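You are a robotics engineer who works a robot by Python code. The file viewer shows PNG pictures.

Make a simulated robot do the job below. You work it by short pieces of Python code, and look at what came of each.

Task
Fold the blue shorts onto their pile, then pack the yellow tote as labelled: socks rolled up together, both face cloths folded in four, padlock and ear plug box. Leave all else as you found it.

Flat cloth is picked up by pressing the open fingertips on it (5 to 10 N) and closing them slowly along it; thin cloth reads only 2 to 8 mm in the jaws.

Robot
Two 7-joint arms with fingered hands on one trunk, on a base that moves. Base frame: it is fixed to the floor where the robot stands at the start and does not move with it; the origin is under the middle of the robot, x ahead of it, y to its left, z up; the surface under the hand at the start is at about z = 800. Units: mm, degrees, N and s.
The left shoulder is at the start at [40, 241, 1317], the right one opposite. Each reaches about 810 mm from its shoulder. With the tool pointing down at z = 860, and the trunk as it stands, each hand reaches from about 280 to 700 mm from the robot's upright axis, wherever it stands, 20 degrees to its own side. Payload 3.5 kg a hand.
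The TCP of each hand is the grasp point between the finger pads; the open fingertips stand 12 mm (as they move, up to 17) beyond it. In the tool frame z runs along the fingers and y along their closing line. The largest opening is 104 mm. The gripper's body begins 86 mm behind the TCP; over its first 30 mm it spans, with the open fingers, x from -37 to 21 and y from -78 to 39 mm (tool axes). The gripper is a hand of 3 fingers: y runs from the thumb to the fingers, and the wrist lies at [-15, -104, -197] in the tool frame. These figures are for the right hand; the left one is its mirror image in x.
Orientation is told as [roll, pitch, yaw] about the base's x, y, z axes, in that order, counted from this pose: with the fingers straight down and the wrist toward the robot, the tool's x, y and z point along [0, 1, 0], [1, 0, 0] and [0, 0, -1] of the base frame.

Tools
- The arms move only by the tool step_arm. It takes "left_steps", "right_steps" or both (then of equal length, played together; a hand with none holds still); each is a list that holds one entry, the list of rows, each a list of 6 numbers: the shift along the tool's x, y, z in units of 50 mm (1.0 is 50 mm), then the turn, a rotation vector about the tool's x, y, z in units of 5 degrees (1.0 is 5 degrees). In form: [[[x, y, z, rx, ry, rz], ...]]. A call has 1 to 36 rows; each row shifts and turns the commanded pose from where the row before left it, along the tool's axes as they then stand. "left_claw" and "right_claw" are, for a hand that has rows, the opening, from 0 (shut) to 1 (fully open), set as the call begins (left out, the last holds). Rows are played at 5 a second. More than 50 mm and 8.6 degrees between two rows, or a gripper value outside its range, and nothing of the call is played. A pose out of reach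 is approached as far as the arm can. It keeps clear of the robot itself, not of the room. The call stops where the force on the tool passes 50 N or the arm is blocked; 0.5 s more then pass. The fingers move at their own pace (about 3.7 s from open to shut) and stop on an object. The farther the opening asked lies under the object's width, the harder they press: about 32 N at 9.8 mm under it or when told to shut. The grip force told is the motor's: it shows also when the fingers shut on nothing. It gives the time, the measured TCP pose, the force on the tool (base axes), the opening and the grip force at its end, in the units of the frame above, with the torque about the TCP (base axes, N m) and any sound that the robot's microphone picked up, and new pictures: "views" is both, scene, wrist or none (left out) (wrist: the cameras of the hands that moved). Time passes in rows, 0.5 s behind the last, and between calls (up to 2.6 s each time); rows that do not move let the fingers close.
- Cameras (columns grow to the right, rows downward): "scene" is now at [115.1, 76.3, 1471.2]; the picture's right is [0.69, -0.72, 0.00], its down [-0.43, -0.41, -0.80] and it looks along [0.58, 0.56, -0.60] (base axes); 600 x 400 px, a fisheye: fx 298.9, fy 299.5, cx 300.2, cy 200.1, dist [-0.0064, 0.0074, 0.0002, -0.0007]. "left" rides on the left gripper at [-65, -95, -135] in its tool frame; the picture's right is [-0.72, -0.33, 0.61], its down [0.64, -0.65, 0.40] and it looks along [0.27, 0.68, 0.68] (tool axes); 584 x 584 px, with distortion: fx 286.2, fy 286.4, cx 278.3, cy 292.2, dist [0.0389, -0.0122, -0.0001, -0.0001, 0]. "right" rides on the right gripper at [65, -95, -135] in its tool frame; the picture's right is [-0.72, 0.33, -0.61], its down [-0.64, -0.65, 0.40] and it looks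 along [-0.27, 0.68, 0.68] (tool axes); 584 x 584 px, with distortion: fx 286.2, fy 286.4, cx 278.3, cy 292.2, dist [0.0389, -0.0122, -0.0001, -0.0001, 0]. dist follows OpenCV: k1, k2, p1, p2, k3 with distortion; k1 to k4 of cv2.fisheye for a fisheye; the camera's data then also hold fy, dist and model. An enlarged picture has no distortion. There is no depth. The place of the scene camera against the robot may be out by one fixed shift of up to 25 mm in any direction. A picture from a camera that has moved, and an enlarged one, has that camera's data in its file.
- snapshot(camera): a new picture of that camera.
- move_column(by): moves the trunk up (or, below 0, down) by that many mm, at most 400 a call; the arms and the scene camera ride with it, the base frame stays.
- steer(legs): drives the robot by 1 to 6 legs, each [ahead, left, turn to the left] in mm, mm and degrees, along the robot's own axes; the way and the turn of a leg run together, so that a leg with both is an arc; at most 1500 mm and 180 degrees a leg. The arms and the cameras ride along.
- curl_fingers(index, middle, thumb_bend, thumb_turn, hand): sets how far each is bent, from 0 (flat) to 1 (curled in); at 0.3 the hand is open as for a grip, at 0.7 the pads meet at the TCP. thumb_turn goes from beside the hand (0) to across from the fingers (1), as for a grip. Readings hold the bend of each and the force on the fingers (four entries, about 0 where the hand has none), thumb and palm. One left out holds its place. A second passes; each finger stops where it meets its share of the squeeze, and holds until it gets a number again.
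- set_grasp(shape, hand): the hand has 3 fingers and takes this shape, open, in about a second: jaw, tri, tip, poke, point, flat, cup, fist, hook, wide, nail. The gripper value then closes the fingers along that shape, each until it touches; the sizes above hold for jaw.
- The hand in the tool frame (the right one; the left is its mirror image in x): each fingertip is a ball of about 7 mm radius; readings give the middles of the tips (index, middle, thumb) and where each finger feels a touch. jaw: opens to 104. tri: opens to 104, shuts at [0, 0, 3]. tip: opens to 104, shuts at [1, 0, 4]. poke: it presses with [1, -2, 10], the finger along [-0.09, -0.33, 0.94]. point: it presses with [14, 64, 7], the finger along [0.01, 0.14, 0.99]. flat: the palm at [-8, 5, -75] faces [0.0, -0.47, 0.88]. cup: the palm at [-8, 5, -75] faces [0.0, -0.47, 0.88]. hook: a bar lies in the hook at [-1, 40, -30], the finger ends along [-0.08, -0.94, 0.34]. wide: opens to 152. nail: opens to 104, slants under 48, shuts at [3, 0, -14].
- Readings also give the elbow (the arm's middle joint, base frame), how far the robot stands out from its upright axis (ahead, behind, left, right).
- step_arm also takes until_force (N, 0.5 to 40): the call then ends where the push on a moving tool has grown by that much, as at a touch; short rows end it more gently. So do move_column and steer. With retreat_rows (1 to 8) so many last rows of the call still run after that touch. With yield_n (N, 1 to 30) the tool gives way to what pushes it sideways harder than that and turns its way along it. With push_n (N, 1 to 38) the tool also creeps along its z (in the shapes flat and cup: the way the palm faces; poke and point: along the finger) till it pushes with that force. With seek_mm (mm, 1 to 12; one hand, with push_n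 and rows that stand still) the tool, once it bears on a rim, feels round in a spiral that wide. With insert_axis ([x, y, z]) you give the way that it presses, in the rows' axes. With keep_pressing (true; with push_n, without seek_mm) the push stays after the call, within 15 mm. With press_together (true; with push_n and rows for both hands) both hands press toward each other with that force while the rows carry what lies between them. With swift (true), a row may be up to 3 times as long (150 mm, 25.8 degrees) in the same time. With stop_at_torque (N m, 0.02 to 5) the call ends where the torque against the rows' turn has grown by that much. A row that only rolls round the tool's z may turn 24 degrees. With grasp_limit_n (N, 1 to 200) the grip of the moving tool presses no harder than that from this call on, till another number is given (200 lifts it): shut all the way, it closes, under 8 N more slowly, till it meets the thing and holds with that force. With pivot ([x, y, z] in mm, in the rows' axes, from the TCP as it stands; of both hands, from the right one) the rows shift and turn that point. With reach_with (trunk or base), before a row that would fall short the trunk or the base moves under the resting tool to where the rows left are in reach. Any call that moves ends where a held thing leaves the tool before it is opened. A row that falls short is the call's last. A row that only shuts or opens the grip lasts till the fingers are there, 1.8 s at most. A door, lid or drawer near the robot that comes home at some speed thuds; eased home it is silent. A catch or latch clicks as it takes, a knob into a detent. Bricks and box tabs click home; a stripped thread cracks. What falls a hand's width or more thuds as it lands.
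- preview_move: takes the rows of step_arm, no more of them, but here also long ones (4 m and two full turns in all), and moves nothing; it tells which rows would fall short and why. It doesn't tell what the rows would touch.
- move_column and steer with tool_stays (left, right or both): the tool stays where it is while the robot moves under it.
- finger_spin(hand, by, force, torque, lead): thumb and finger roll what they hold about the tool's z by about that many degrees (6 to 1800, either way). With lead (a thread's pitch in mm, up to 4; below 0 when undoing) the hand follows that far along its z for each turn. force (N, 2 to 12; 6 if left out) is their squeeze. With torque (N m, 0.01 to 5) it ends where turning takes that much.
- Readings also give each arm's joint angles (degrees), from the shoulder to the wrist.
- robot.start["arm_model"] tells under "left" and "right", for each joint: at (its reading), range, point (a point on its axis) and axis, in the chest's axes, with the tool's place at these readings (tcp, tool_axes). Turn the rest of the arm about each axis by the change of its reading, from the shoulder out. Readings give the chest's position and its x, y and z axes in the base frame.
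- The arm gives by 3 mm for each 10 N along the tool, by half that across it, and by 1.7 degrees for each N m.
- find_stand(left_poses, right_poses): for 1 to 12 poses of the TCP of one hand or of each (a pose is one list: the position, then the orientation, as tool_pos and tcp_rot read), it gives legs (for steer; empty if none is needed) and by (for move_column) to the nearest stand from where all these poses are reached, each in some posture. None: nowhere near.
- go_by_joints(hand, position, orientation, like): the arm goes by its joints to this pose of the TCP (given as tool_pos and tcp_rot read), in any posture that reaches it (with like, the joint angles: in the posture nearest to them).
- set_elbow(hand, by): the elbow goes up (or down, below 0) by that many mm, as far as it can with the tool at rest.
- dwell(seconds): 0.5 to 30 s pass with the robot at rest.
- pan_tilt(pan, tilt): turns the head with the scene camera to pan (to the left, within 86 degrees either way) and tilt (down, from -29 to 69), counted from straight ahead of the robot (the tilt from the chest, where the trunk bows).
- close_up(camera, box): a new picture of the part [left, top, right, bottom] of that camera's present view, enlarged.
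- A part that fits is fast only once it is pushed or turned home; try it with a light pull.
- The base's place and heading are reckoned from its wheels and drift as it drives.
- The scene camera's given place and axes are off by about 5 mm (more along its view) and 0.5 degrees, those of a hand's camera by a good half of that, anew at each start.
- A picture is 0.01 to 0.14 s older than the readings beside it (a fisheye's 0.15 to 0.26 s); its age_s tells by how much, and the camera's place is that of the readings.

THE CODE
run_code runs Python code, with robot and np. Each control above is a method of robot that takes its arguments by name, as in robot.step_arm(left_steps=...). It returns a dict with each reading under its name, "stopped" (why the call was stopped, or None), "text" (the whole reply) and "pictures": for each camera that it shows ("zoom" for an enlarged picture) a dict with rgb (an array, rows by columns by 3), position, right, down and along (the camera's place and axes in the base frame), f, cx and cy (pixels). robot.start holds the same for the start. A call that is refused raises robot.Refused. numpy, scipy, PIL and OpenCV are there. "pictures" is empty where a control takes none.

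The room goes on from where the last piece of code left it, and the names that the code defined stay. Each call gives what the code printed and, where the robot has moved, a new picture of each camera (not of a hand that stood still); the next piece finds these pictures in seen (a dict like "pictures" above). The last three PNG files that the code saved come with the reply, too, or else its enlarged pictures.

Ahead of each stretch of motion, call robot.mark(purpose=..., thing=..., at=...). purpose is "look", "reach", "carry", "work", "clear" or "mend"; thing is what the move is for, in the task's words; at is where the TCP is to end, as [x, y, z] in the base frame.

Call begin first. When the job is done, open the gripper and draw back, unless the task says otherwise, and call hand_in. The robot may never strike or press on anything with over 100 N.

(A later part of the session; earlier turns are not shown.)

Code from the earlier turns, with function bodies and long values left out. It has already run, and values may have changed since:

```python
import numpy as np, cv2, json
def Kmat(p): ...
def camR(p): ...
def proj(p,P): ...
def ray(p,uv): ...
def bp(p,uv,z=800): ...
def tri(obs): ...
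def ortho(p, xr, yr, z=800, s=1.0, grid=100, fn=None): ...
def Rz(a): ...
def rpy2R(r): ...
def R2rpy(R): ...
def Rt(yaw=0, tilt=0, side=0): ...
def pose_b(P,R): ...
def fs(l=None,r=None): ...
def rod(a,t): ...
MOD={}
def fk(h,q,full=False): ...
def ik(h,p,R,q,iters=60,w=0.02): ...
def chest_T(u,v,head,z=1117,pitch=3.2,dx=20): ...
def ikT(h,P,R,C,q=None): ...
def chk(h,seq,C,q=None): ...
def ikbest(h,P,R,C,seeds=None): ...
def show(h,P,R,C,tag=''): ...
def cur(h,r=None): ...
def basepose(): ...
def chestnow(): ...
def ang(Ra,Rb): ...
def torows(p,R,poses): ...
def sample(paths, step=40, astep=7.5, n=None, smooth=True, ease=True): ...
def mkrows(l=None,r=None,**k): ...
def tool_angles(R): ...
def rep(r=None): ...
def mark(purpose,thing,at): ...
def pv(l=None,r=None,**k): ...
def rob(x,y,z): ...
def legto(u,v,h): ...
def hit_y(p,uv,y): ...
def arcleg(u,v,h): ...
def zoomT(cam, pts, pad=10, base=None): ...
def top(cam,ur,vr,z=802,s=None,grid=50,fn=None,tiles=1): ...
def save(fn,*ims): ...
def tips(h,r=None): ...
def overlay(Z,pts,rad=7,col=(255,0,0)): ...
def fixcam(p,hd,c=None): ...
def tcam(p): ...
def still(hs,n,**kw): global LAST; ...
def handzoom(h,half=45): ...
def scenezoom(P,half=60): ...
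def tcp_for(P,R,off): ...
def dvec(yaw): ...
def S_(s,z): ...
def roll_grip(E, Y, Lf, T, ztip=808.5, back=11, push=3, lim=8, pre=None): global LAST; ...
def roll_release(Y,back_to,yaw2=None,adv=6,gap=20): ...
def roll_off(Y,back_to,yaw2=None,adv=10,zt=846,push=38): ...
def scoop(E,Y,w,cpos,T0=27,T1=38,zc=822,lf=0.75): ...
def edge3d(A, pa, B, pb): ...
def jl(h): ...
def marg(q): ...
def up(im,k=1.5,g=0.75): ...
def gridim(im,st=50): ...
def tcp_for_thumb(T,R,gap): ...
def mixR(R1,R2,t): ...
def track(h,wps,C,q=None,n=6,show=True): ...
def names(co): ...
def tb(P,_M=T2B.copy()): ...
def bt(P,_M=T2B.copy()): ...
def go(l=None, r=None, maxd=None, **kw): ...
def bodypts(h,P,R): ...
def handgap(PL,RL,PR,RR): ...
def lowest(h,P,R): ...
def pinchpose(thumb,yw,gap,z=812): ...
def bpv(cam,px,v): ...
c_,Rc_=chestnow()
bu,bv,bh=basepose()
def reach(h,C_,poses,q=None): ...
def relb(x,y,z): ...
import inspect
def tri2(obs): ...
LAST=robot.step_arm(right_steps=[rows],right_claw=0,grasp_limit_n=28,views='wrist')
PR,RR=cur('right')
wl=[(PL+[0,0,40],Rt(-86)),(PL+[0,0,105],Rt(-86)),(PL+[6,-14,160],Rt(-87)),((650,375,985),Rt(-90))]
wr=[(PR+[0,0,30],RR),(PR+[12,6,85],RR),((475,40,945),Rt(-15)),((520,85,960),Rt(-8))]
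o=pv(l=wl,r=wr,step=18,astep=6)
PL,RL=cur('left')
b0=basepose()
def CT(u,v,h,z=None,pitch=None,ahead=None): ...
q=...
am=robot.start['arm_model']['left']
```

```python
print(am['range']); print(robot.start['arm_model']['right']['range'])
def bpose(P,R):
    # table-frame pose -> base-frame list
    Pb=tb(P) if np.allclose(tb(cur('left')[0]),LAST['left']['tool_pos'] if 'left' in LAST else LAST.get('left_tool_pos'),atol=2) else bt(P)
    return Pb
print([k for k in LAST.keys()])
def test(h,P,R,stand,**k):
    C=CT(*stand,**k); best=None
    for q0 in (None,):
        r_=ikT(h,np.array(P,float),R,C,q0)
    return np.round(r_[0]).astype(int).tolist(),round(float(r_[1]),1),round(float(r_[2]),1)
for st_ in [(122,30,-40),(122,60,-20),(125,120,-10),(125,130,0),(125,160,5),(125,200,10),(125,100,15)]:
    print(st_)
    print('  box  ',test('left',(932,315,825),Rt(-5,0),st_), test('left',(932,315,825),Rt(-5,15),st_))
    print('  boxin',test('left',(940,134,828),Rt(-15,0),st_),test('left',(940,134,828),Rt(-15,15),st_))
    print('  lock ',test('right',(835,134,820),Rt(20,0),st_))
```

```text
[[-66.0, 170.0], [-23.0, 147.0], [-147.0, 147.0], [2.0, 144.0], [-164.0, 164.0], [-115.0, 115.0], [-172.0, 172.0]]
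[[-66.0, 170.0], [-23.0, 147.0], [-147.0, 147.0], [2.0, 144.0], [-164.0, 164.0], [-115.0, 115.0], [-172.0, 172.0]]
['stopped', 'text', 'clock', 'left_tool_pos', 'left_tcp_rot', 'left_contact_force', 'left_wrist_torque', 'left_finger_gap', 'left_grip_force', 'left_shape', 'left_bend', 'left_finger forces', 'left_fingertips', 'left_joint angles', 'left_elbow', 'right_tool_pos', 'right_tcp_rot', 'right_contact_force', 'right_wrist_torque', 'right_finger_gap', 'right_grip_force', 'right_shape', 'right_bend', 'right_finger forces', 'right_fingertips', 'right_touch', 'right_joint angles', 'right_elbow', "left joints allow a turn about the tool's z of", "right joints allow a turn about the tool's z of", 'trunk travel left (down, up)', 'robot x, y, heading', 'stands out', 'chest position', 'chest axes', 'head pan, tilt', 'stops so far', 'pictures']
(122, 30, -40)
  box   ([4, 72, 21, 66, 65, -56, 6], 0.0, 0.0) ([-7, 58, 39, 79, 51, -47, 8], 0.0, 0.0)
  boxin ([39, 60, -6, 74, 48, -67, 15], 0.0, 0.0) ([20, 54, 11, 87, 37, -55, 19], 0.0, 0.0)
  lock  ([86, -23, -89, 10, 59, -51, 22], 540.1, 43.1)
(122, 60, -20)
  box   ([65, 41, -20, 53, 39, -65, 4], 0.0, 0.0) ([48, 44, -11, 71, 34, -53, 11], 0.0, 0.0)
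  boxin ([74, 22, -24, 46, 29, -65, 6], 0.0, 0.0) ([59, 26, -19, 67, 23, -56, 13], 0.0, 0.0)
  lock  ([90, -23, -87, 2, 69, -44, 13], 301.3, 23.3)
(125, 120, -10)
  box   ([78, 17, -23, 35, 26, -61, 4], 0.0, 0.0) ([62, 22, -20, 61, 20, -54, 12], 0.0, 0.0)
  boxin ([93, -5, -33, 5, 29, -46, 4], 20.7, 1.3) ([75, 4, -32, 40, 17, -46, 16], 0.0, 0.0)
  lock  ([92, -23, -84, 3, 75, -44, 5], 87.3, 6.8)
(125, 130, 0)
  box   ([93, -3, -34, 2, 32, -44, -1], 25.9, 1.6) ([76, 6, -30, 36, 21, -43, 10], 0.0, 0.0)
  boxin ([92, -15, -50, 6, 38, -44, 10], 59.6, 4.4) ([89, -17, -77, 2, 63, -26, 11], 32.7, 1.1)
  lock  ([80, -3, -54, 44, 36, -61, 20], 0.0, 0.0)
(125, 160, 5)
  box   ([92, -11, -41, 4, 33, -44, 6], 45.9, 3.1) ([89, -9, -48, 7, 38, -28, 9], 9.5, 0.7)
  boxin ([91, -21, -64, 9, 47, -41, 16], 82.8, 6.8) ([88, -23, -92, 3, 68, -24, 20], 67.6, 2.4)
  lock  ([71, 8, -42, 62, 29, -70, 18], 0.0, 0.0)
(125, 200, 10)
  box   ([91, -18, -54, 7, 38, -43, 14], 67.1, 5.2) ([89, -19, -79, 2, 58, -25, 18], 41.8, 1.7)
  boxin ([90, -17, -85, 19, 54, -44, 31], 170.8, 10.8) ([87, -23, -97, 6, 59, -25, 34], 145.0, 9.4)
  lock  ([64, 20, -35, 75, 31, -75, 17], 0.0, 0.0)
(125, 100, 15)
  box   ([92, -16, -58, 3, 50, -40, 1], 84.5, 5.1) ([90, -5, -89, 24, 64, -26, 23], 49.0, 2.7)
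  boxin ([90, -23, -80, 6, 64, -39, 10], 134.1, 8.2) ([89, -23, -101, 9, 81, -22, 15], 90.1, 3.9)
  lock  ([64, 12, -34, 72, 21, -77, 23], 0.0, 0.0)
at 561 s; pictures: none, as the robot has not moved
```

```python
print(c_,bu,bv,bh, LAST['stands out'], LAST['trunk travel left (down, up)'])
def ok(h,P,R,stand,**k):
    q_,e1,e2=test(h,P,R,stand,**k); return (e1<1 and e2<0.5), q_[3], e1
path=[((842,250,975),Rt(-90)),((852,69,935),Rt(-90,-6)),((852,-28,885),Rt(-90,-19)),((852,-58,862),Rt(-90,-24))]
for st_ in [(122,30,-40),(122,60,-30),(122,60,-20),(122,80,-25),(122,30,-25),(122,30,-15),(122,0,-10),(122,-40,0)]:
    print(st_,[ok('left',P,R,st_)[1:] for P,R in path])
print()
for v in (90,110,130,150,170,190):
    for h in (-10,-6,-2,2):
        st_=(122,v,h)
        r1=ok('right',(822,125,820),Rt(25,8),st_); r2=ok('left',(905,140,828),Rt(-20,12),st_); r3=ok('left',(932,315,825),Rt(-5,12),st_)
        print(st_,r1[1:],r2[1:],r3[1:],'***' if r1[0] and r2[0] and r3[0] else '')
```

```text
[ 120.7  473.  1106.3] 39.32255325375916 474.43256296928575 -0.10000000000000142 [640.0, 240.0, 300.0, 610.0] [-202.0, 552.0]
(122, 30, -40) [(51, 0.0), (67, 0.0), (59, 0.0), (50, 0.0)]
(122, 60, -30) [(50, 0.0), (54, 0.0), (25, 0.0), (2, 12.0)]
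(122, 60, -20) [(33, 0.0), (25, 0.0), (2, 31.2), (26, 45.0)]
(122, 80, -25) [(46, 0.0), (41, 0.0), (2, 20.9), (26, 36.2)]
(122, 30, -25) [(38, 0.0), (46, 0.0), (11, 3.1), (2, 20.9)]
(122, 30, -15) [(8, 6.6), (14, 7.5), (2, 39.2), (27, 49.9)]
(122, 0, -10) [(5, 24.7), (19, 21.5), (2, 48.3), (26, 59.2)]
(122, -40, 0) [(2, 58.6), (19, 51.7), (2, 73.3), (2, 85.5)]

(122, 90, -10) (15, 21.1) (58, 0.0) (55, 0.0) 
(122, 90, -6) (39, 0.0) (49, 0.0) (47, 0.0) ***
(122, 90, -2) (51, 0.0) (36, 0.0) (35, 0.0) ***
(122, 90, 2) (60, 0.0) (11, 3.0) (11, 3.6) 
(122, 110, -10) (28, 0.0) (56, 0.0) (56, 0.0) ***
(122, 110, -6) (44, 0.0) (46, 0.0) (47, 0.0) ***
(122, 110, -2) (55, 0.0) (32, 0.0) (35, 0.0) ***
(122, 110, 2) (64, 0.0) (9, 7.2) (11, 3.6) 
(122, 130, -10) (35, 0.0) (53, 0.0) (56, 0.0) ***
(122, 130, -6) (49, 0.0) (43, 0.0) (47, 0.0) ***
(122, 130, -2) (58, 0.0) (25, 0.0) (34, 0.0) ***
(122, 130, 2) (66, 0.0) (2, 23.2) (11, 4.2) 
(122, 150, -10) (40, 0.0) (50, 0.0) (56, 0.0) ***
(122, 150, -6) (52, 0.0) (38, 0.0) (46, 0.0) ***
(122, 150, -2) (61, 0.0) (11, 1.7) (33, 0.0) 
(122, 150, 2) (69, 0.0) (2, 25.1) (10, 5.4) 
(122, 170, -10) (44, 0.0) (46, 0.0) (55, 0.0) ***
(122, 170, -6) (55, 0.0) (32, 0.0) (45, 0.0) ***
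(122, 170, -2) (64, 0.0) (8, 7.4) (31, 0.0) 
(122, 170, 2) (71, 0.0) (6, 28.3) (6, 7.7) 
(122, 190, -10) (47, 0.0) (41, 0.0) (54, 0.0) ***
(122, 190, -6) (57, 0.0) (21, 0.0) (44, 0.0) ***
(122, 190, -2) (66, 0.0) (2, 18.2) (28, 0.0) 
(122, 190, 2) (73, 0.0) (8, 32.4) (2, 18.7)
at 561 s; pictures: none, as the robot has not moved
```

```python
def leg2(a,b):
    dh=np.radians(b[2]-a[2]); h0=np.radians(a[2])
    d=np.array([b[0]-a[0],b[1]-a[1]]); c,s=np.cos(h0),np.sin(h0)
    d=np.array([c*d[0]+s*d[1],-s*d[0]+c*d[1]])
    if abs(dh)<1e-6: return [float(d[0]),float(d[1]),0.0]
    V=np.array([[np.sin(dh),-(1-np.cos(dh))],[1-np.cos(dh),np.sin(dh)]])/dh
    x=np.linalg.solve(V,d); return [float(x[0]),float(x[1]),float(np.degrees(dh))]
b0=basepose(); print(leg2(b0,(122,30,-40)),arcleg(122,30,-40))
mid=(100,255,-18); end=(128,35,-40)
legs=[leg2(b0,mid),leg2(mid,end)]; print(legs)
mark('carry','white face cloth',[650,375,980])
LAST=robot.steer(legs=legs,tool_stays='left'); rep()
```

```text
[198.15056462784204, -413.7752425575731, -41.0] [198.15056462784204, -413.77524255757305, -41.0]
[[58.35970921805821, -216.28249804972927, -19.0], [131.9566005988791, -179.94505446315858, -22.0]]
t 570.8 stopped: None | base [133.5  28.1 -38.9]
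left [649.7 381.9 980.1] rpy [ -0.4   0.2 -89.9] F [-0.4 -0.   0. ] gap 0.0 grip 22.1 ff [0.0, 0.1, 0.0, 0.0, 0.0, 0.0] 
    q [ 104.  128.  -76.   88.  127. -102.  -81.] elb [ 396.  453. 1108.]
right [ 225.7 -555.   960.1] rpy [  0.    0.  -48.2] F [ 0.7  0.1 -0.3] gap 28.1 grip 28.2 ff [17.5, 9.1, 0.0, 0.1, 26.8, 0.0] 
    q [124.  95. -98. 133.  70. -76.  49.] elb [-128. -459. 1101.]
['right_touch: [[5.9, 17.5, 4.4], [-11.2, 17.9, 4.6], [-0.1, -20.9, 2.9]]', 'stops so far: 1']
at 571 s; pictures: scene, right, left
```

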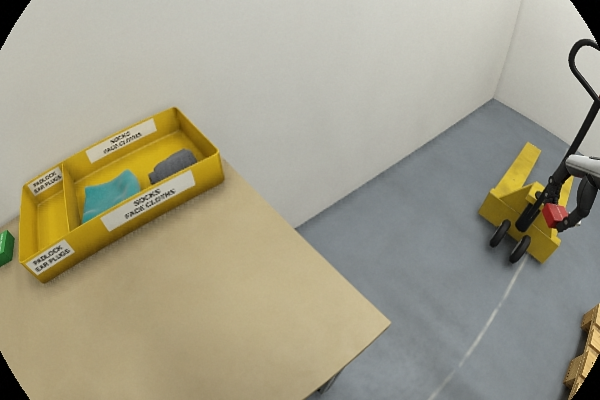

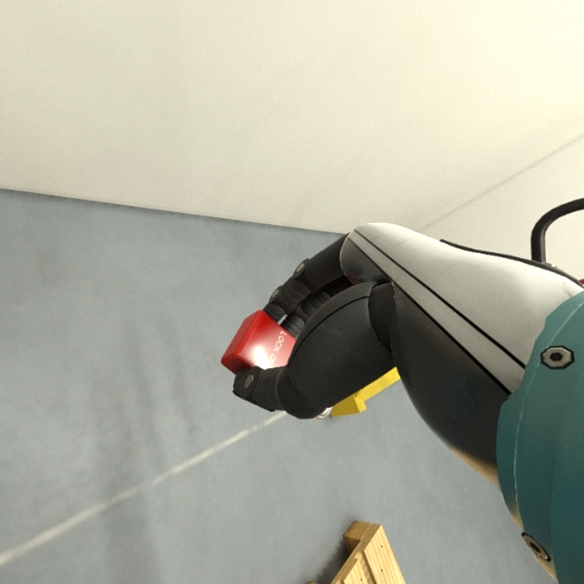

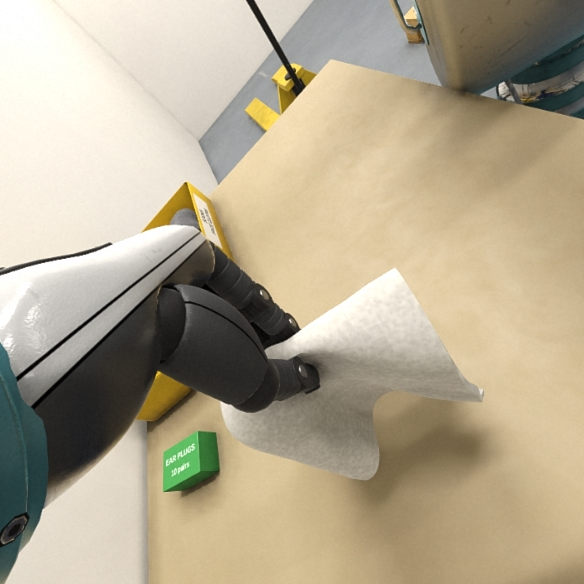

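```python
mark('look','yellow tote',[650,382,980])
LAST=robot.pan_tilt(pan=42,tilt=32)
t1=top('scene',(720,1100),(-320,380),z=880,s=1.7,grid=50)
t2=top('scene',(720,1100),(-320,380),z=828,s=1.7,grid=50)
save('a.png',t1); save('b.png',t2)
zt=zoomT('scene',[(765,80,800),(765,-130,800),(1000,80,880),(1000,-130,880)])
save('c.png',zt['rgb'])
```

```text
at 575 s; pictures: scene, a.png, b.png, c.png
```

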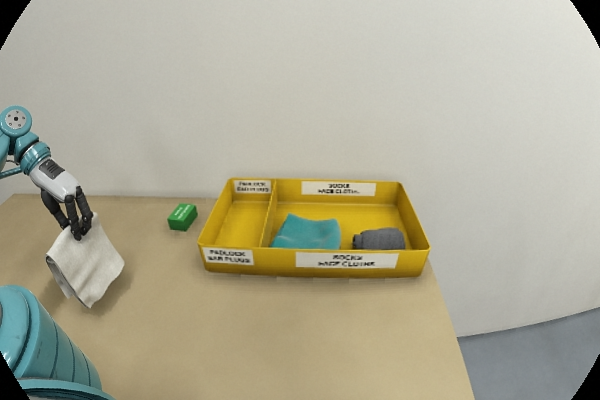

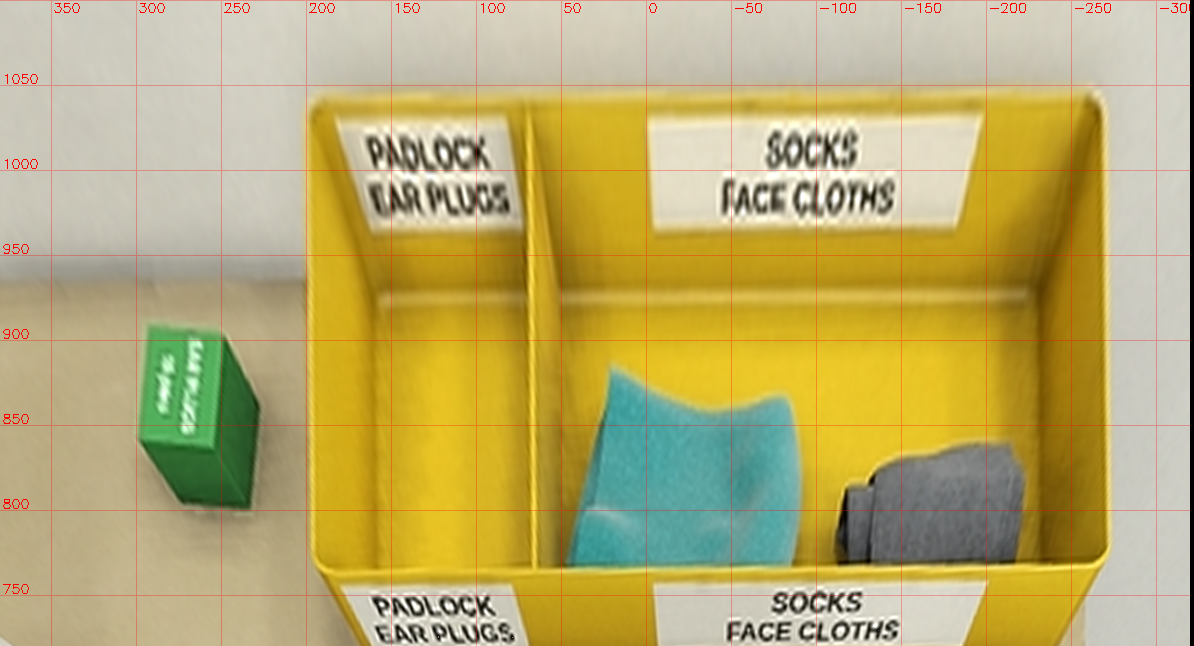

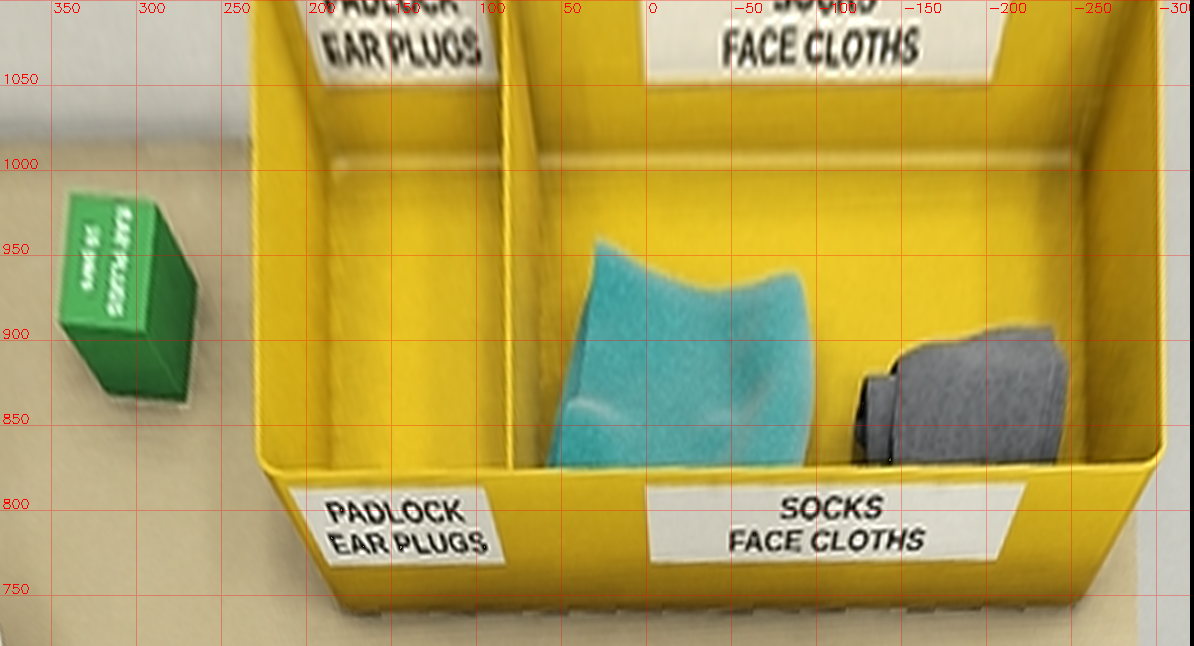

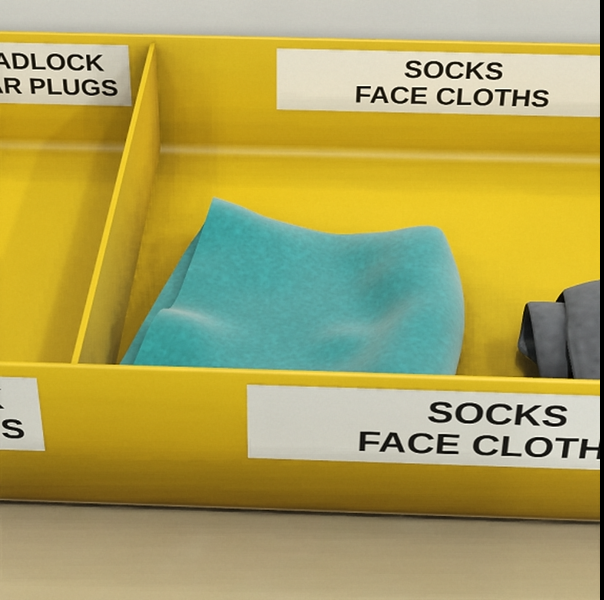

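```python
zc=zoomT('scene',[(540,380,810),(760,380,810),(540,380,1000),(760,380,1000)])
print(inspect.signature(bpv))
# ortho view onto the vertical plane v=372
uu,zz=np.meshgrid(np.arange(540,770,0.4),np.arange(1020,790,-0.4))
Pw=np.stack([uu,np.full_like(uu,372.),zz],-1)-np.array(zc['position'])
x=Pw@np.array(zc['right'])/(Pw@np.array(zc['along']))*zc['f']+zc['cx']; y=Pw@np.array(zc['down'])/(Pw@np.array(zc['along']))*zc['f']+zc['cy']
im=cv2.remap(np.ascontiguousarray(zc['rgb']),x.astype(np.float32),y.astype(np.float32),cv2.INTER_LINEAR)
for u_ in range(550,770,50):
    X=int((u_-540)/0.4); cv2.line(im,(X,0),(X,im.shape[0]),(255,0,0),1); cv2.putText(im,str(u_),(X+2,12),0,0.45,(255,0,0))
for z_ in range(800,1020,50):
    Y_=int((1020-z_)/0.4); cv2.line(im,(0,Y_),(im.shape[1],Y_),(255,0,0),1); cv2.putText(im,str(z_),(2,Y_-2),0,0.45,(255,0,0))
save('a.png',zc['rgb'],im)
```

```text
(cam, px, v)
at 578 s; pictures: a.png
```

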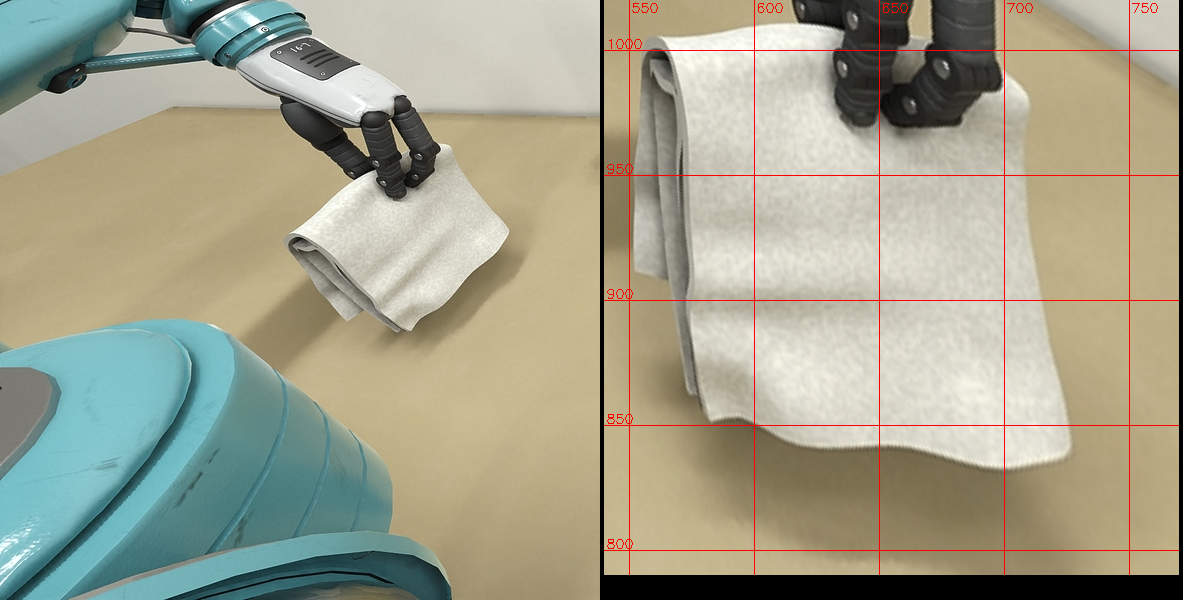

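```python
uc=864
wl=[((750,325,986),Rt(-90)),((846,245,974),Rt(-90)),((uc,150,950),Rt(-90,-3)),((uc,69,938),Rt(-90,-6)),((uc,12,917),Rt(-90,-12)),((uc,-33,886),Rt(-90,-19)),((uc,-62,866),Rt(-90,-24))]
o=pv(l=wl,step=20,astep=6); print(o['text'][:60])
if 'short' not in o['text']:
    mark('carry','white face cloth into the tote',[uc,-62,866])
    go(l=wl,step=20,astep=6,views='both')
    zt=zoomT('scene',[(765,120,800),(765,-150,800),(1000,120,900),(1000,-150,900)])
    save('a.png',zt['rgb'],handzoom('left',110))
```

```text
33 rows: every row is in reach
left fingertips at the last pose, as now bent (base frame): [[815.0, 276.0, 862.0], [831.0, 281.0, 861.0], [813.0, 295.0, 870.0]]
every row is in reach
left fingertips at the last pose, as n
t 585.9 stopped: None | base [133.5  28.1 -38.9]
left [864.2 -62.  865.9] rpy [  0.   23.8 -89.9] F [0.8 0.  1.2] gap 0.0 grip 22.4 ff [0.1, 0.0, 0.0, 0.1, 0.0, 0.0] 
    q [ 98.  41. -82.  48.  93. -82. -45.] elb [ 665.  134. 1086.]
right [ 225.7 -554.7  960.4] rpy [  0.   -0.1 -48.2] F [ 0.5  0.2 -0.6] gap 28.7 grip 28.1 ff [18.1, 10.4, 0.0, 0.0, 28.5, 0.1] 
    q [124.  95. -98. 133.  70. -76.  49.] elb [-128. -459. 1101.]
['right_touch: [[5.2, 17.7, 4.7], [-12.0, 15.7, 4.9], [-1.0, -20.0, 2.1]]', "left joints allow a turn about the tool's z of: [10.0, -150.0]", 'stops so far: 1']
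at 586 s; pictures: scene, left, a.png
```

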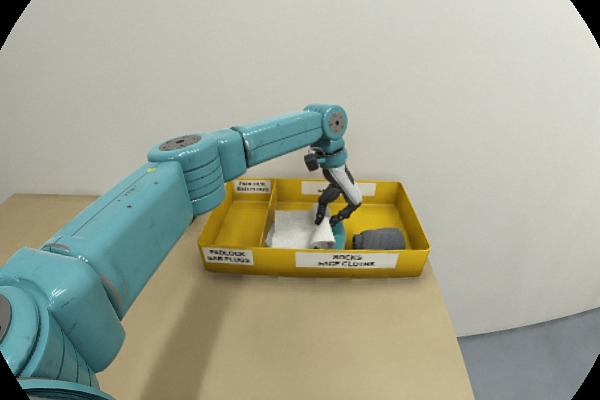

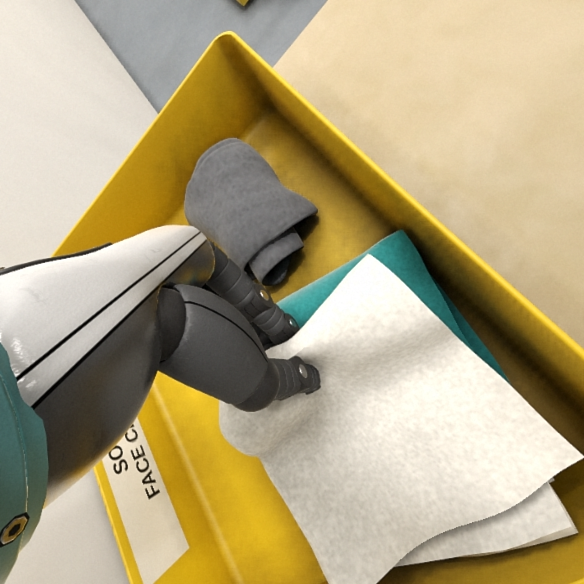

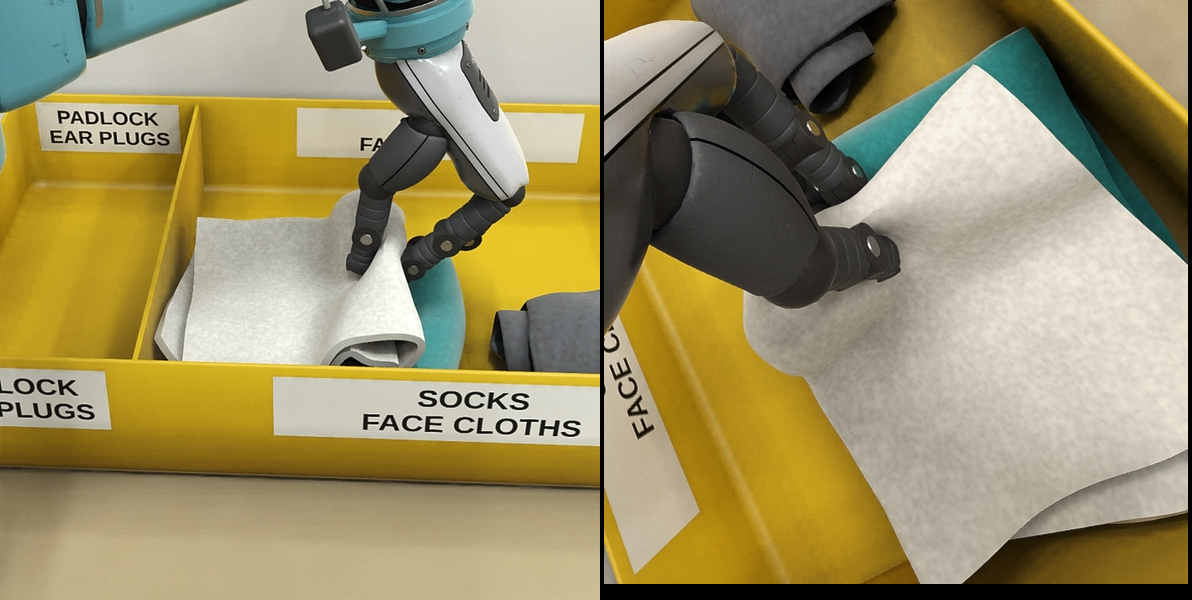

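```python
R24=Rt(-90,-24)
go(l=[((uc,-69,854),R24)],step=8,quiet=True)
mark('clear','white face cloth',[uc,-92,925])
go(l=[((uc,-83,851),R24)],n=6,lc=0.32,quiet=True); print(LAST['stopped'])
go(l=[((uc,-94,866),R24),((uc,-98,895),Rt(-88,-20)),((uc,-85,935),Rt(-84,-14))],step=14,views='both')
zt=zoomT('scene',[(765,120,800),(765,-150,800),(1000,120,900),(1000,-150,900)])
save('a.png',zt['rgb'],top('left',(750,1050),(-200,120),z=848,s=2,grid=50))
```

```text
None
t 590.3 stopped: None | base [133.6  28.  -38.9]
left [864.2 -85.3 935.6] rpy [ -0.1  14.3 -84. ] F [ 0.8 -0.7  0.1] gap 35.1 grip 0.1 ff [0.0, 0.1, 0.1, 0.0, 0.0, 0.0] 
    q [103.  44. -79.  53.  97. -81. -37.] elb [ 665.  151. 1112.]
right [ 225.6 -555.   960.2] rpy [ -0.   -0.1 -48.3] F [ 0.5  0.4 -0.8] gap 28.7 grip 28.0 ff [18.1, 10.1, 0.1, 0.1, 28.2, 0.1] 
    q [124.  95. -98. 133.  70. -76.  49.] elb [-128. -459. 1101.]
['right_touch: [[4.6, 17.9, 3.8], [-12.1, 17.2, 4.1], [0.3, -19.9, 2.1]]', "left joints allow a turn about the tool's z of: [20.0, -140.0]", 'stops so far: 1']
at 590 s; pictures: scene, left, a.png
```

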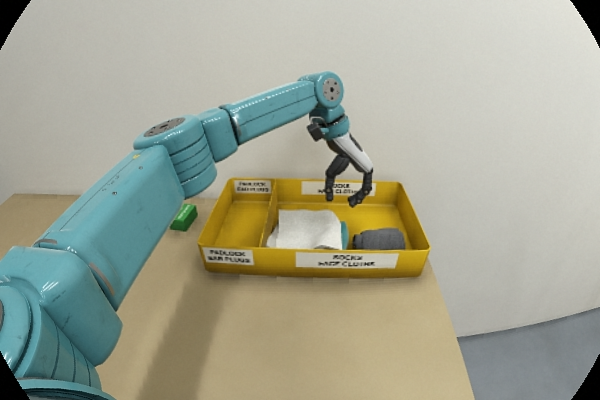

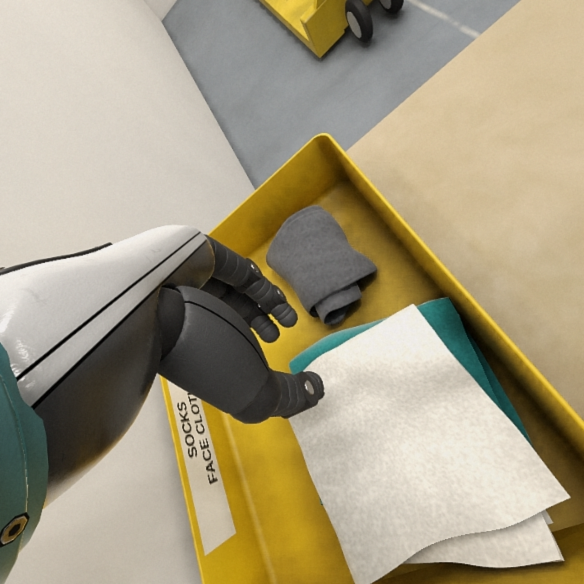

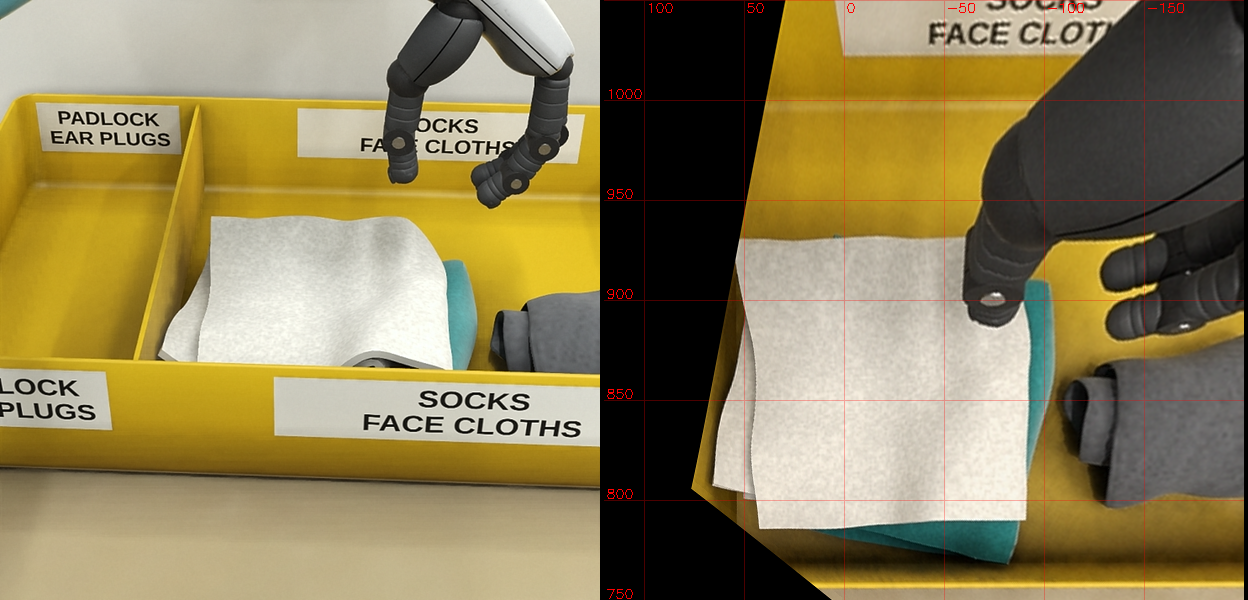

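```python
st_=(122,128,-8)
print(test('left',(932,315,828),Rt(-5,12),st_),test('left',(915,133,832),Rt(-5,12),st_),test('left',(915,133,925),Rt(-5,12),st_),test('right',(825,133,819),Rt(25,0),st_),test('right',(825,133,915),Rt(25,0),st_),test('right',(825,133,819),Rt(40,0),st_))
leg=arcleg(*st_); print(leg)
mark('carry','padlock',[502,-327,960])
LAST=robot.steer(legs=[leg]); rep()
t1=top('scene',(720,1100),(-20,400),z=880,s=1.7,grid=50)
t2=top('scene',(850,1000),(240,380),z=838,s=4,grid=20)
save('a.png',t1,t2)
```

```text
([68, 18, -23, 52, 21, -54, 11], 0.0, 0.0) ([76, 0, -36, 42, 7, -55, 33], 0.0, 0.0) ([83, 1, -37, 48, 13, -67, 31], 0.0, 0.0) ([91, -23, -70, 11, 64, -46, 1], 5.8, 0.7) ([101, -23, -70, 12, 69, -56, 1], 0.9, 0.1) ([91, -18, -77, 16, 82, -47, -19], 16.6, 0.9)
[-51.04246338257061, 88.17361862884145, 30.900000000000006]
t 592.5 stopped: None | base [119.7 126.5  -8.1]
left [806.8 402.8 934.9] rpy [ -0.2  14.2 -53.2] F [ 0.5 -0.4  0.1] gap 35.1 grip 0.1 ff [0.0, 0.0, 0.0, 0.0, 0.1, 0.0] 
    q [103.  44. -79.  53.  97. -81. -37.] elb [ 516.  505. 1111.]
right [ 499.4 -327.5  960.2] rpy [  0.   -0.1 -17.4] F [ 0.9  1.  -1. ] gap 28.7 grip 28.2 ff [18.1, 10.1, 0.0, 0.0, 28.2, 0.0] 
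    q [124.  95. -98. 133.  70. -76.  49.] elb [ 147. -427. 1101.]
['right_touch: [[4.9, 17.7, 3.7], [-11.8, 17.4, 4.0], [-0.7, -19.5, 1.9]]', 'stops so far: 1']
at 593 s; pictures: scene, right, left, a.png
```

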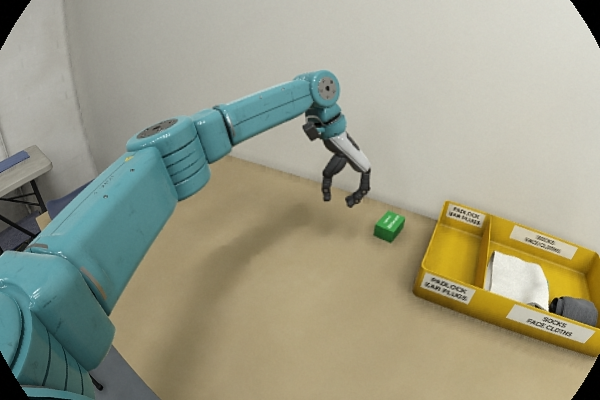

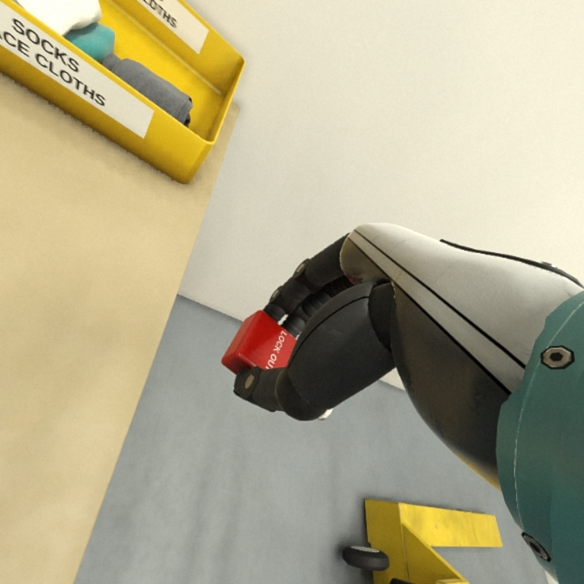

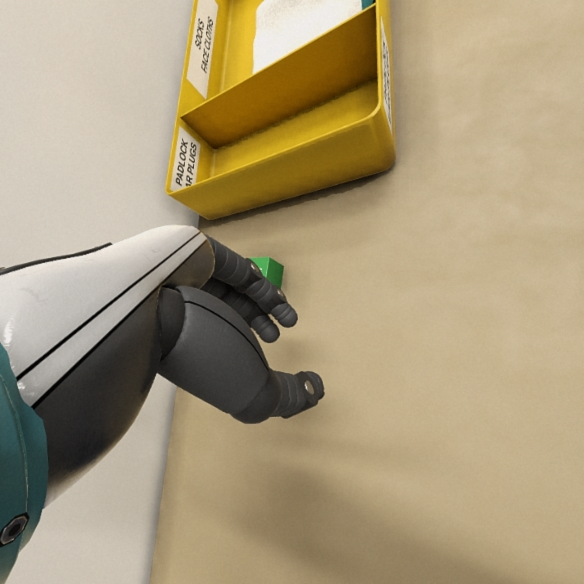

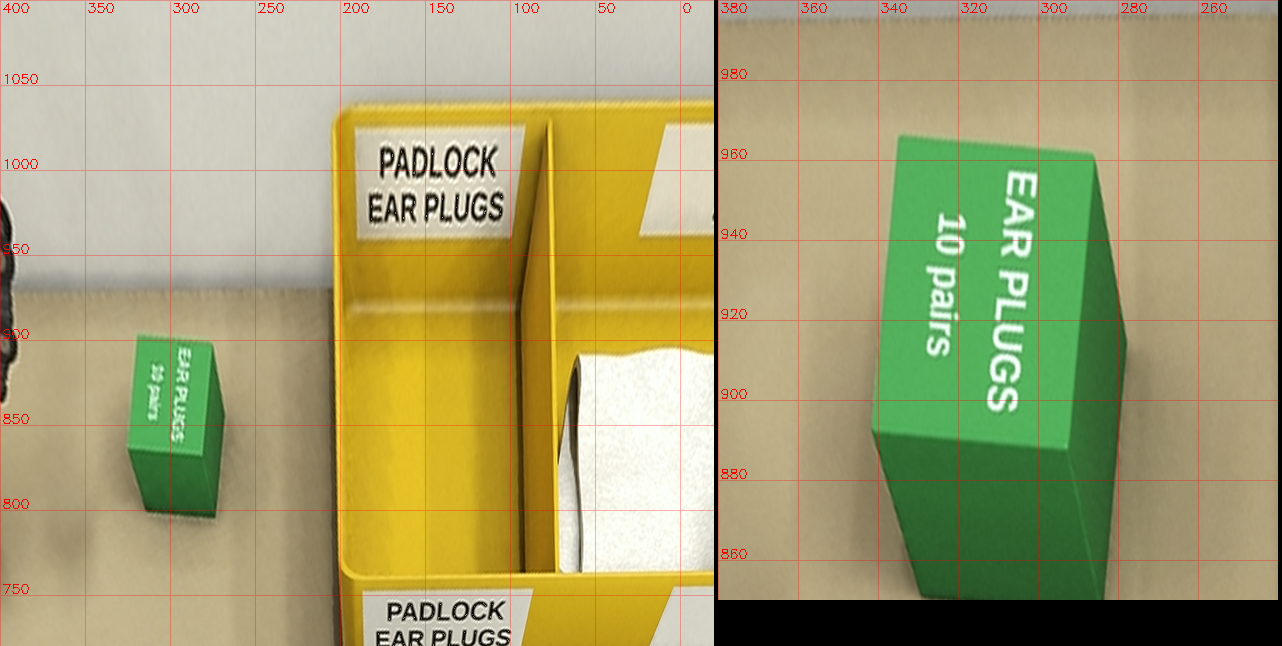

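```python
PL,RL=cur('left')
zc=zoomT('scene',[PL+RL@np.array([0,y,z]) for y in (-120,90) for z in (20,-170)])
yy,zz=np.meshgrid(np.arange(-130,100,0.33),np.arange(-170,25,0.33))
Pw=PL+yy[...,None]*RL[:,1]+zz[...,None]*RL[:,2]-np.array(zc['position'])
x=Pw@np.array(zc['right'])/(Pw@np.array(zc['along']))*zc['f']+zc['cx']; y=Pw@np.array(zc['down'])/(Pw@np.array(zc['along']))*zc['f']+zc['cy']
im=cv2.remap(np.ascontiguousarray(zc['rgb']),x.astype(np.float32),y.astype(np.float32),cv2.INTER_LINEAR)
for y_ in range(-120,100,20):
    X=int((y_+130)/0.33); cv2.line(im,(X,0),(X,im.shape[0]),(255,0,0),1); cv2.putText(im,str(y_),(X+2,12),0,0.45,(255,0,0))
for z_ in range(-160,25,20):
    Y_=int((z_+170)/0.33); cv2.line(im,(0,Y_),(im.shape[1],Y_),(255,0,0),1); cv2.putText(im,str(z_),(2,Y_-2),0,0.45,(255,0,0))
save('a.png',im); print(LAST['left_fingertips'])
b=basepose()
for u_ in (825,835,845):
    for yw in (10,25,40):
        print(u_,yw,[test('right',(u_,135,819),Rt(yw,t_),b)[0][3] if test('right',(u_,135,819),Rt(yw,t_),b)[1]<1 else -round(test('right',(u_,135,819),Rt(yw,t_),b)[1]) for t_ in (0,4,8,12)])
```

```text
[[-6.1, 24.4, 3.9], [11.2, 24.1, 3.8], [-0.5, -24.4, 2.5]]
825 10 [-27, 25, 37, 45]
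825 25 [-10, 22, 36, 44]
825 40 [-19, -6, 20, 33]
835 10 [-82, -22, 28, 38]
835 25 [-18, -5, 25, 37]
835 40 [-28, -18, -6, 19]
845 10 [-26, -22, -18, 29]
845 25 [-28, -15, -4, 27]
845 40 [-37, -28, -17, -6]
at 593 s; pictures: a.png
```

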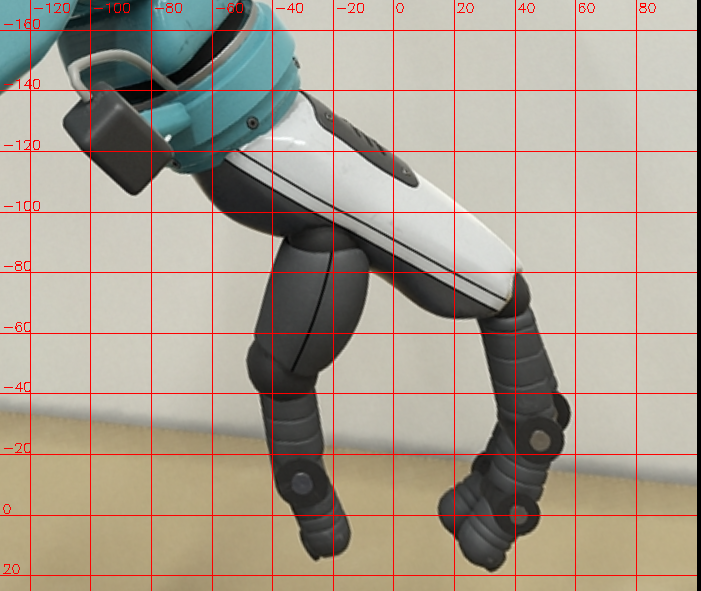

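```python
b=basepose()
for u_ in (922,930,938):
    print(u_,[(test('left',(u_,138,824),Rt(-5,t_),b)[0][3],round(test('left',(u_,138,824),Rt(-5,t_),b)[1])) for t_ in (6,9,12,15)])
RP=Rt(12,8); RB=Rt(-5,11)
print(handgap(np.array([927,314,822.]),RB,np.array([836,141,821.]),RP), handgap(np.array([917,315,872.]),RB,np.array([836,141,900.]),RP),handgap(np.array([917,315,872.]),RB,np.array([836,141,821.]),RP))
wl=[((850,368,928),mixR(RL,RB,0.35)),((890,332,908),mixR(RL,RB,0.75)),((910,318,888),RB),((917,315,872),RB)]
wr=[((630,-100,968),Rt(-5,2)),((765,85,955),Rt(8,6)),((825,136,928),RP),((836,141,900),RP)]
o=pv(l=wl,r=wr,step=36,astep=7); print(o['text'][:200])
o=pv(l=wl+[((927,314,822),RB)],r=wr+[((836,141,819),RP)],step=36,astep=7); print(o['text'][:500])
```

```text
922 [(12, 0), (30, 0), (37, 0), (43, 0)]
930 [(8, 7), (14, 0), (30, 0), (37, 0)]
938 [(2, 28), (8, 6), (14, 0), (29, 0)]
60.05351299598493 54.90545766644976 61.8603757269246
20 rows: every row is in reach
left fingertips at the last pose, as now bent (base frame): [[748.0, 648.0, 873.0], [743.0, 664.0, 873.0], [701.0, 639.0, 865.0]]
right fingertips at the last pose, as now bent (base frame): [[731.0, 470.0, 899.0], [741.0, 456.0, 899.0], [696.0, 439.0, 894.0]]
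every row is in reach
left fingertips at the last pose, as now bent (base frame): [[748.0, 648.0, 873.0], [743.0, 664.0, 873.0], [701.0, 639.0, 865.0]]
right fingertips at the last pose, as now bent (
22 rows: every row is in reach
left fingertips at the last pose, as now bent (base frame): [[758.0, 651.0, 823.0], [753.0, 667.0, 823.0], [711.0, 642.0, 814.0]]
right fingertips at the last pose, as now bent (base frame): [[731.0, 470.0, 817.0], [741.0, 457.0, 817.0], [696.0, 440.0, 813.0]]
every row is in reach
left fingertips at the last pose, as now bent (base frame): [[758.0, 651.0, 823.0], [753.0, 667.0, 823.0], [711.0, 642.0, 814.0]]
right fingertips at the last pose, as now bent (base frame): [[731.0, 470.0, 817.0], [741.0, 457.0, 817.0], [696.0, 440.0, 813.0]]
at 593 s; pictures: scene
```

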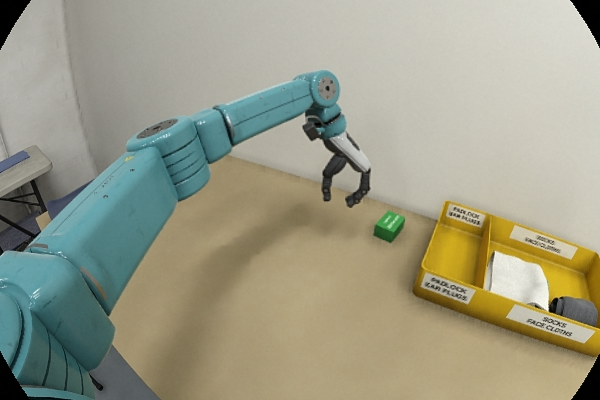

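```python
mark('carry','padlock into the tote (left hand to the ear plug box)',[836,141,900])
go(l=wl,r=wr,step=36,astep=7,lc=0.93,views='both')
t1=top('right',(730,1000),(30,240),z=880,s=2.2,grid=50)
t2=top('left',(860,1000),(250,380),z=838,s=4,grid=20)
save('a.png',t1,t2)
```

```text
t 597.0 stopped: None | base [119.6 126.8  -8.1]
left [916.6 314.9 872.2] rpy [  0.1 -10.9  -5.1] F [-0.7 -0.5 -0.3] gap 96.5 grip 0.0 ff [0.1, 0.1, 0.0, 0.0, 0.1, 0.0] 
    q [ 94.  37. -86.  62.  55. -46.  41.] elb [ 531.  470. 1068.]
right [835.4 140.7 899.8] rpy [ 0.3 -7.9 12. ] F [ 0.5  0.4 -0.6] gap 28.7 grip 27.7 ff [18.1, 10.2, 0.0, 0.0, 28.3, 0.0] 
    q [101. -15. -92.  35.  64. -50.  40.] elb [ 483.  -63. 1093.]
['right_touch: [[5.2, 17.6, 3.1], [-12.3, 17.6, 4.3], [-0.4, -19.7, 2.4]]', "left joints allow a turn about the tool's z of: [40.0, -70.0]", "right joints allow a turn about the tool's z of: [20.0, -20.0]", 'stops so far: 1']
at 597 s; pictures: scene, right, left, a.png
```

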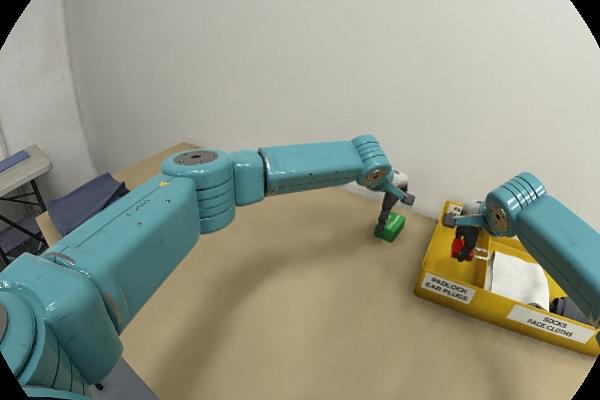

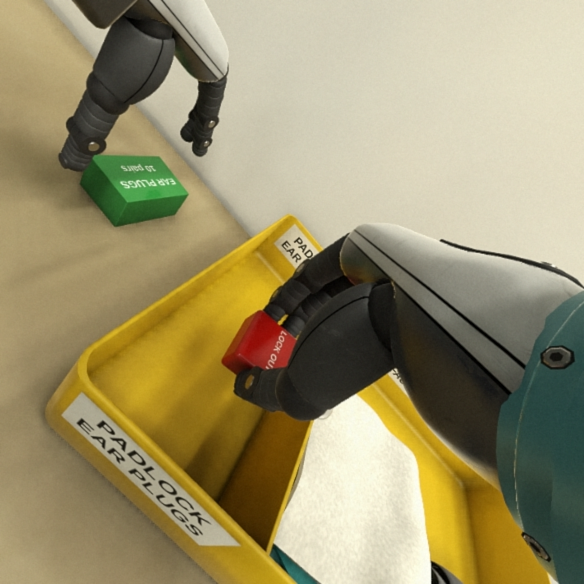

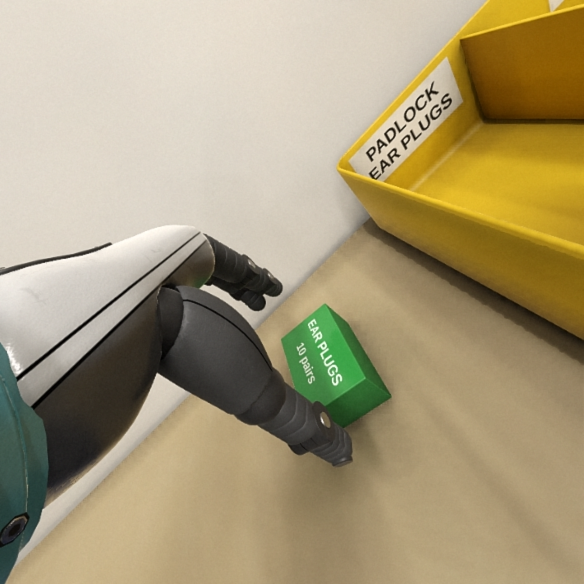

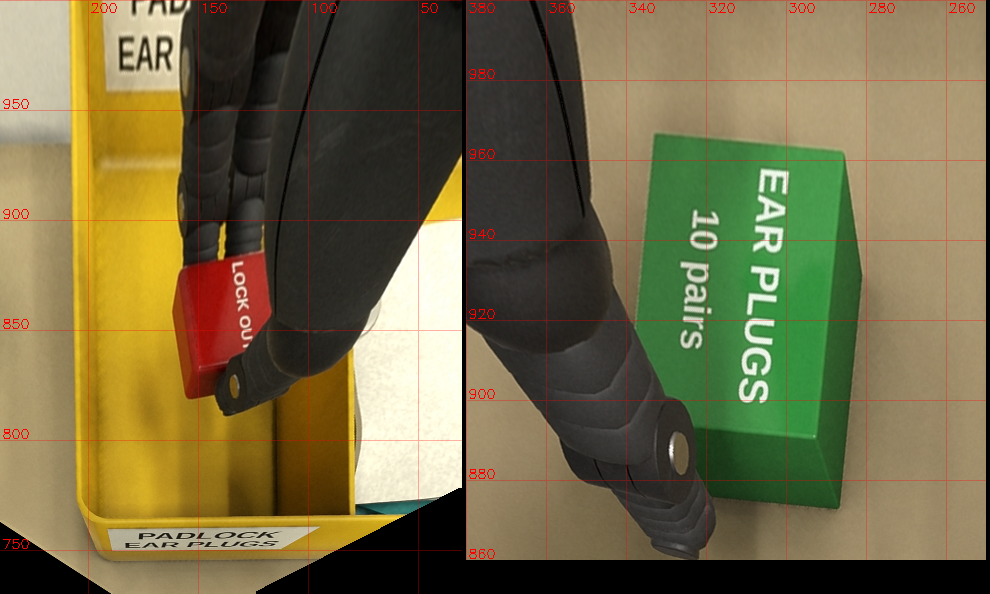

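```python
zs=zoomT('scene',[(800,210,860),(800,50,860),(880,210,930),(880,50,930)])
save('a.png',gridim(zs['rgb']))
b=basepose()
for v_ in (148,155):
    for yw in (0,5,12):
        print(v_,yw,[(test('right',(u_,v_,820),Rt(yw,t_),b)[0][3],round(test('right',(u_,v_,820),Rt(yw,t_),b)[1])) for u_,t_ in ((832,8),(836,8),(836,11))])
```

```text
148 0 [(17, 38), (15, 51), (21, 16)]
148 5 [(20, 7), (16, 32), (27, 0)]
148 12 [(25, 0), (17, 4), (31, 0)]
155 0 [(16, 55), (14, 63), (18, 42)]
155 5 [(17, 33), (15, 47), (22, 7)]
155 12 [(19, 2), (15, 27), (27, 0)]
at 597 s; pictures: a.png
```

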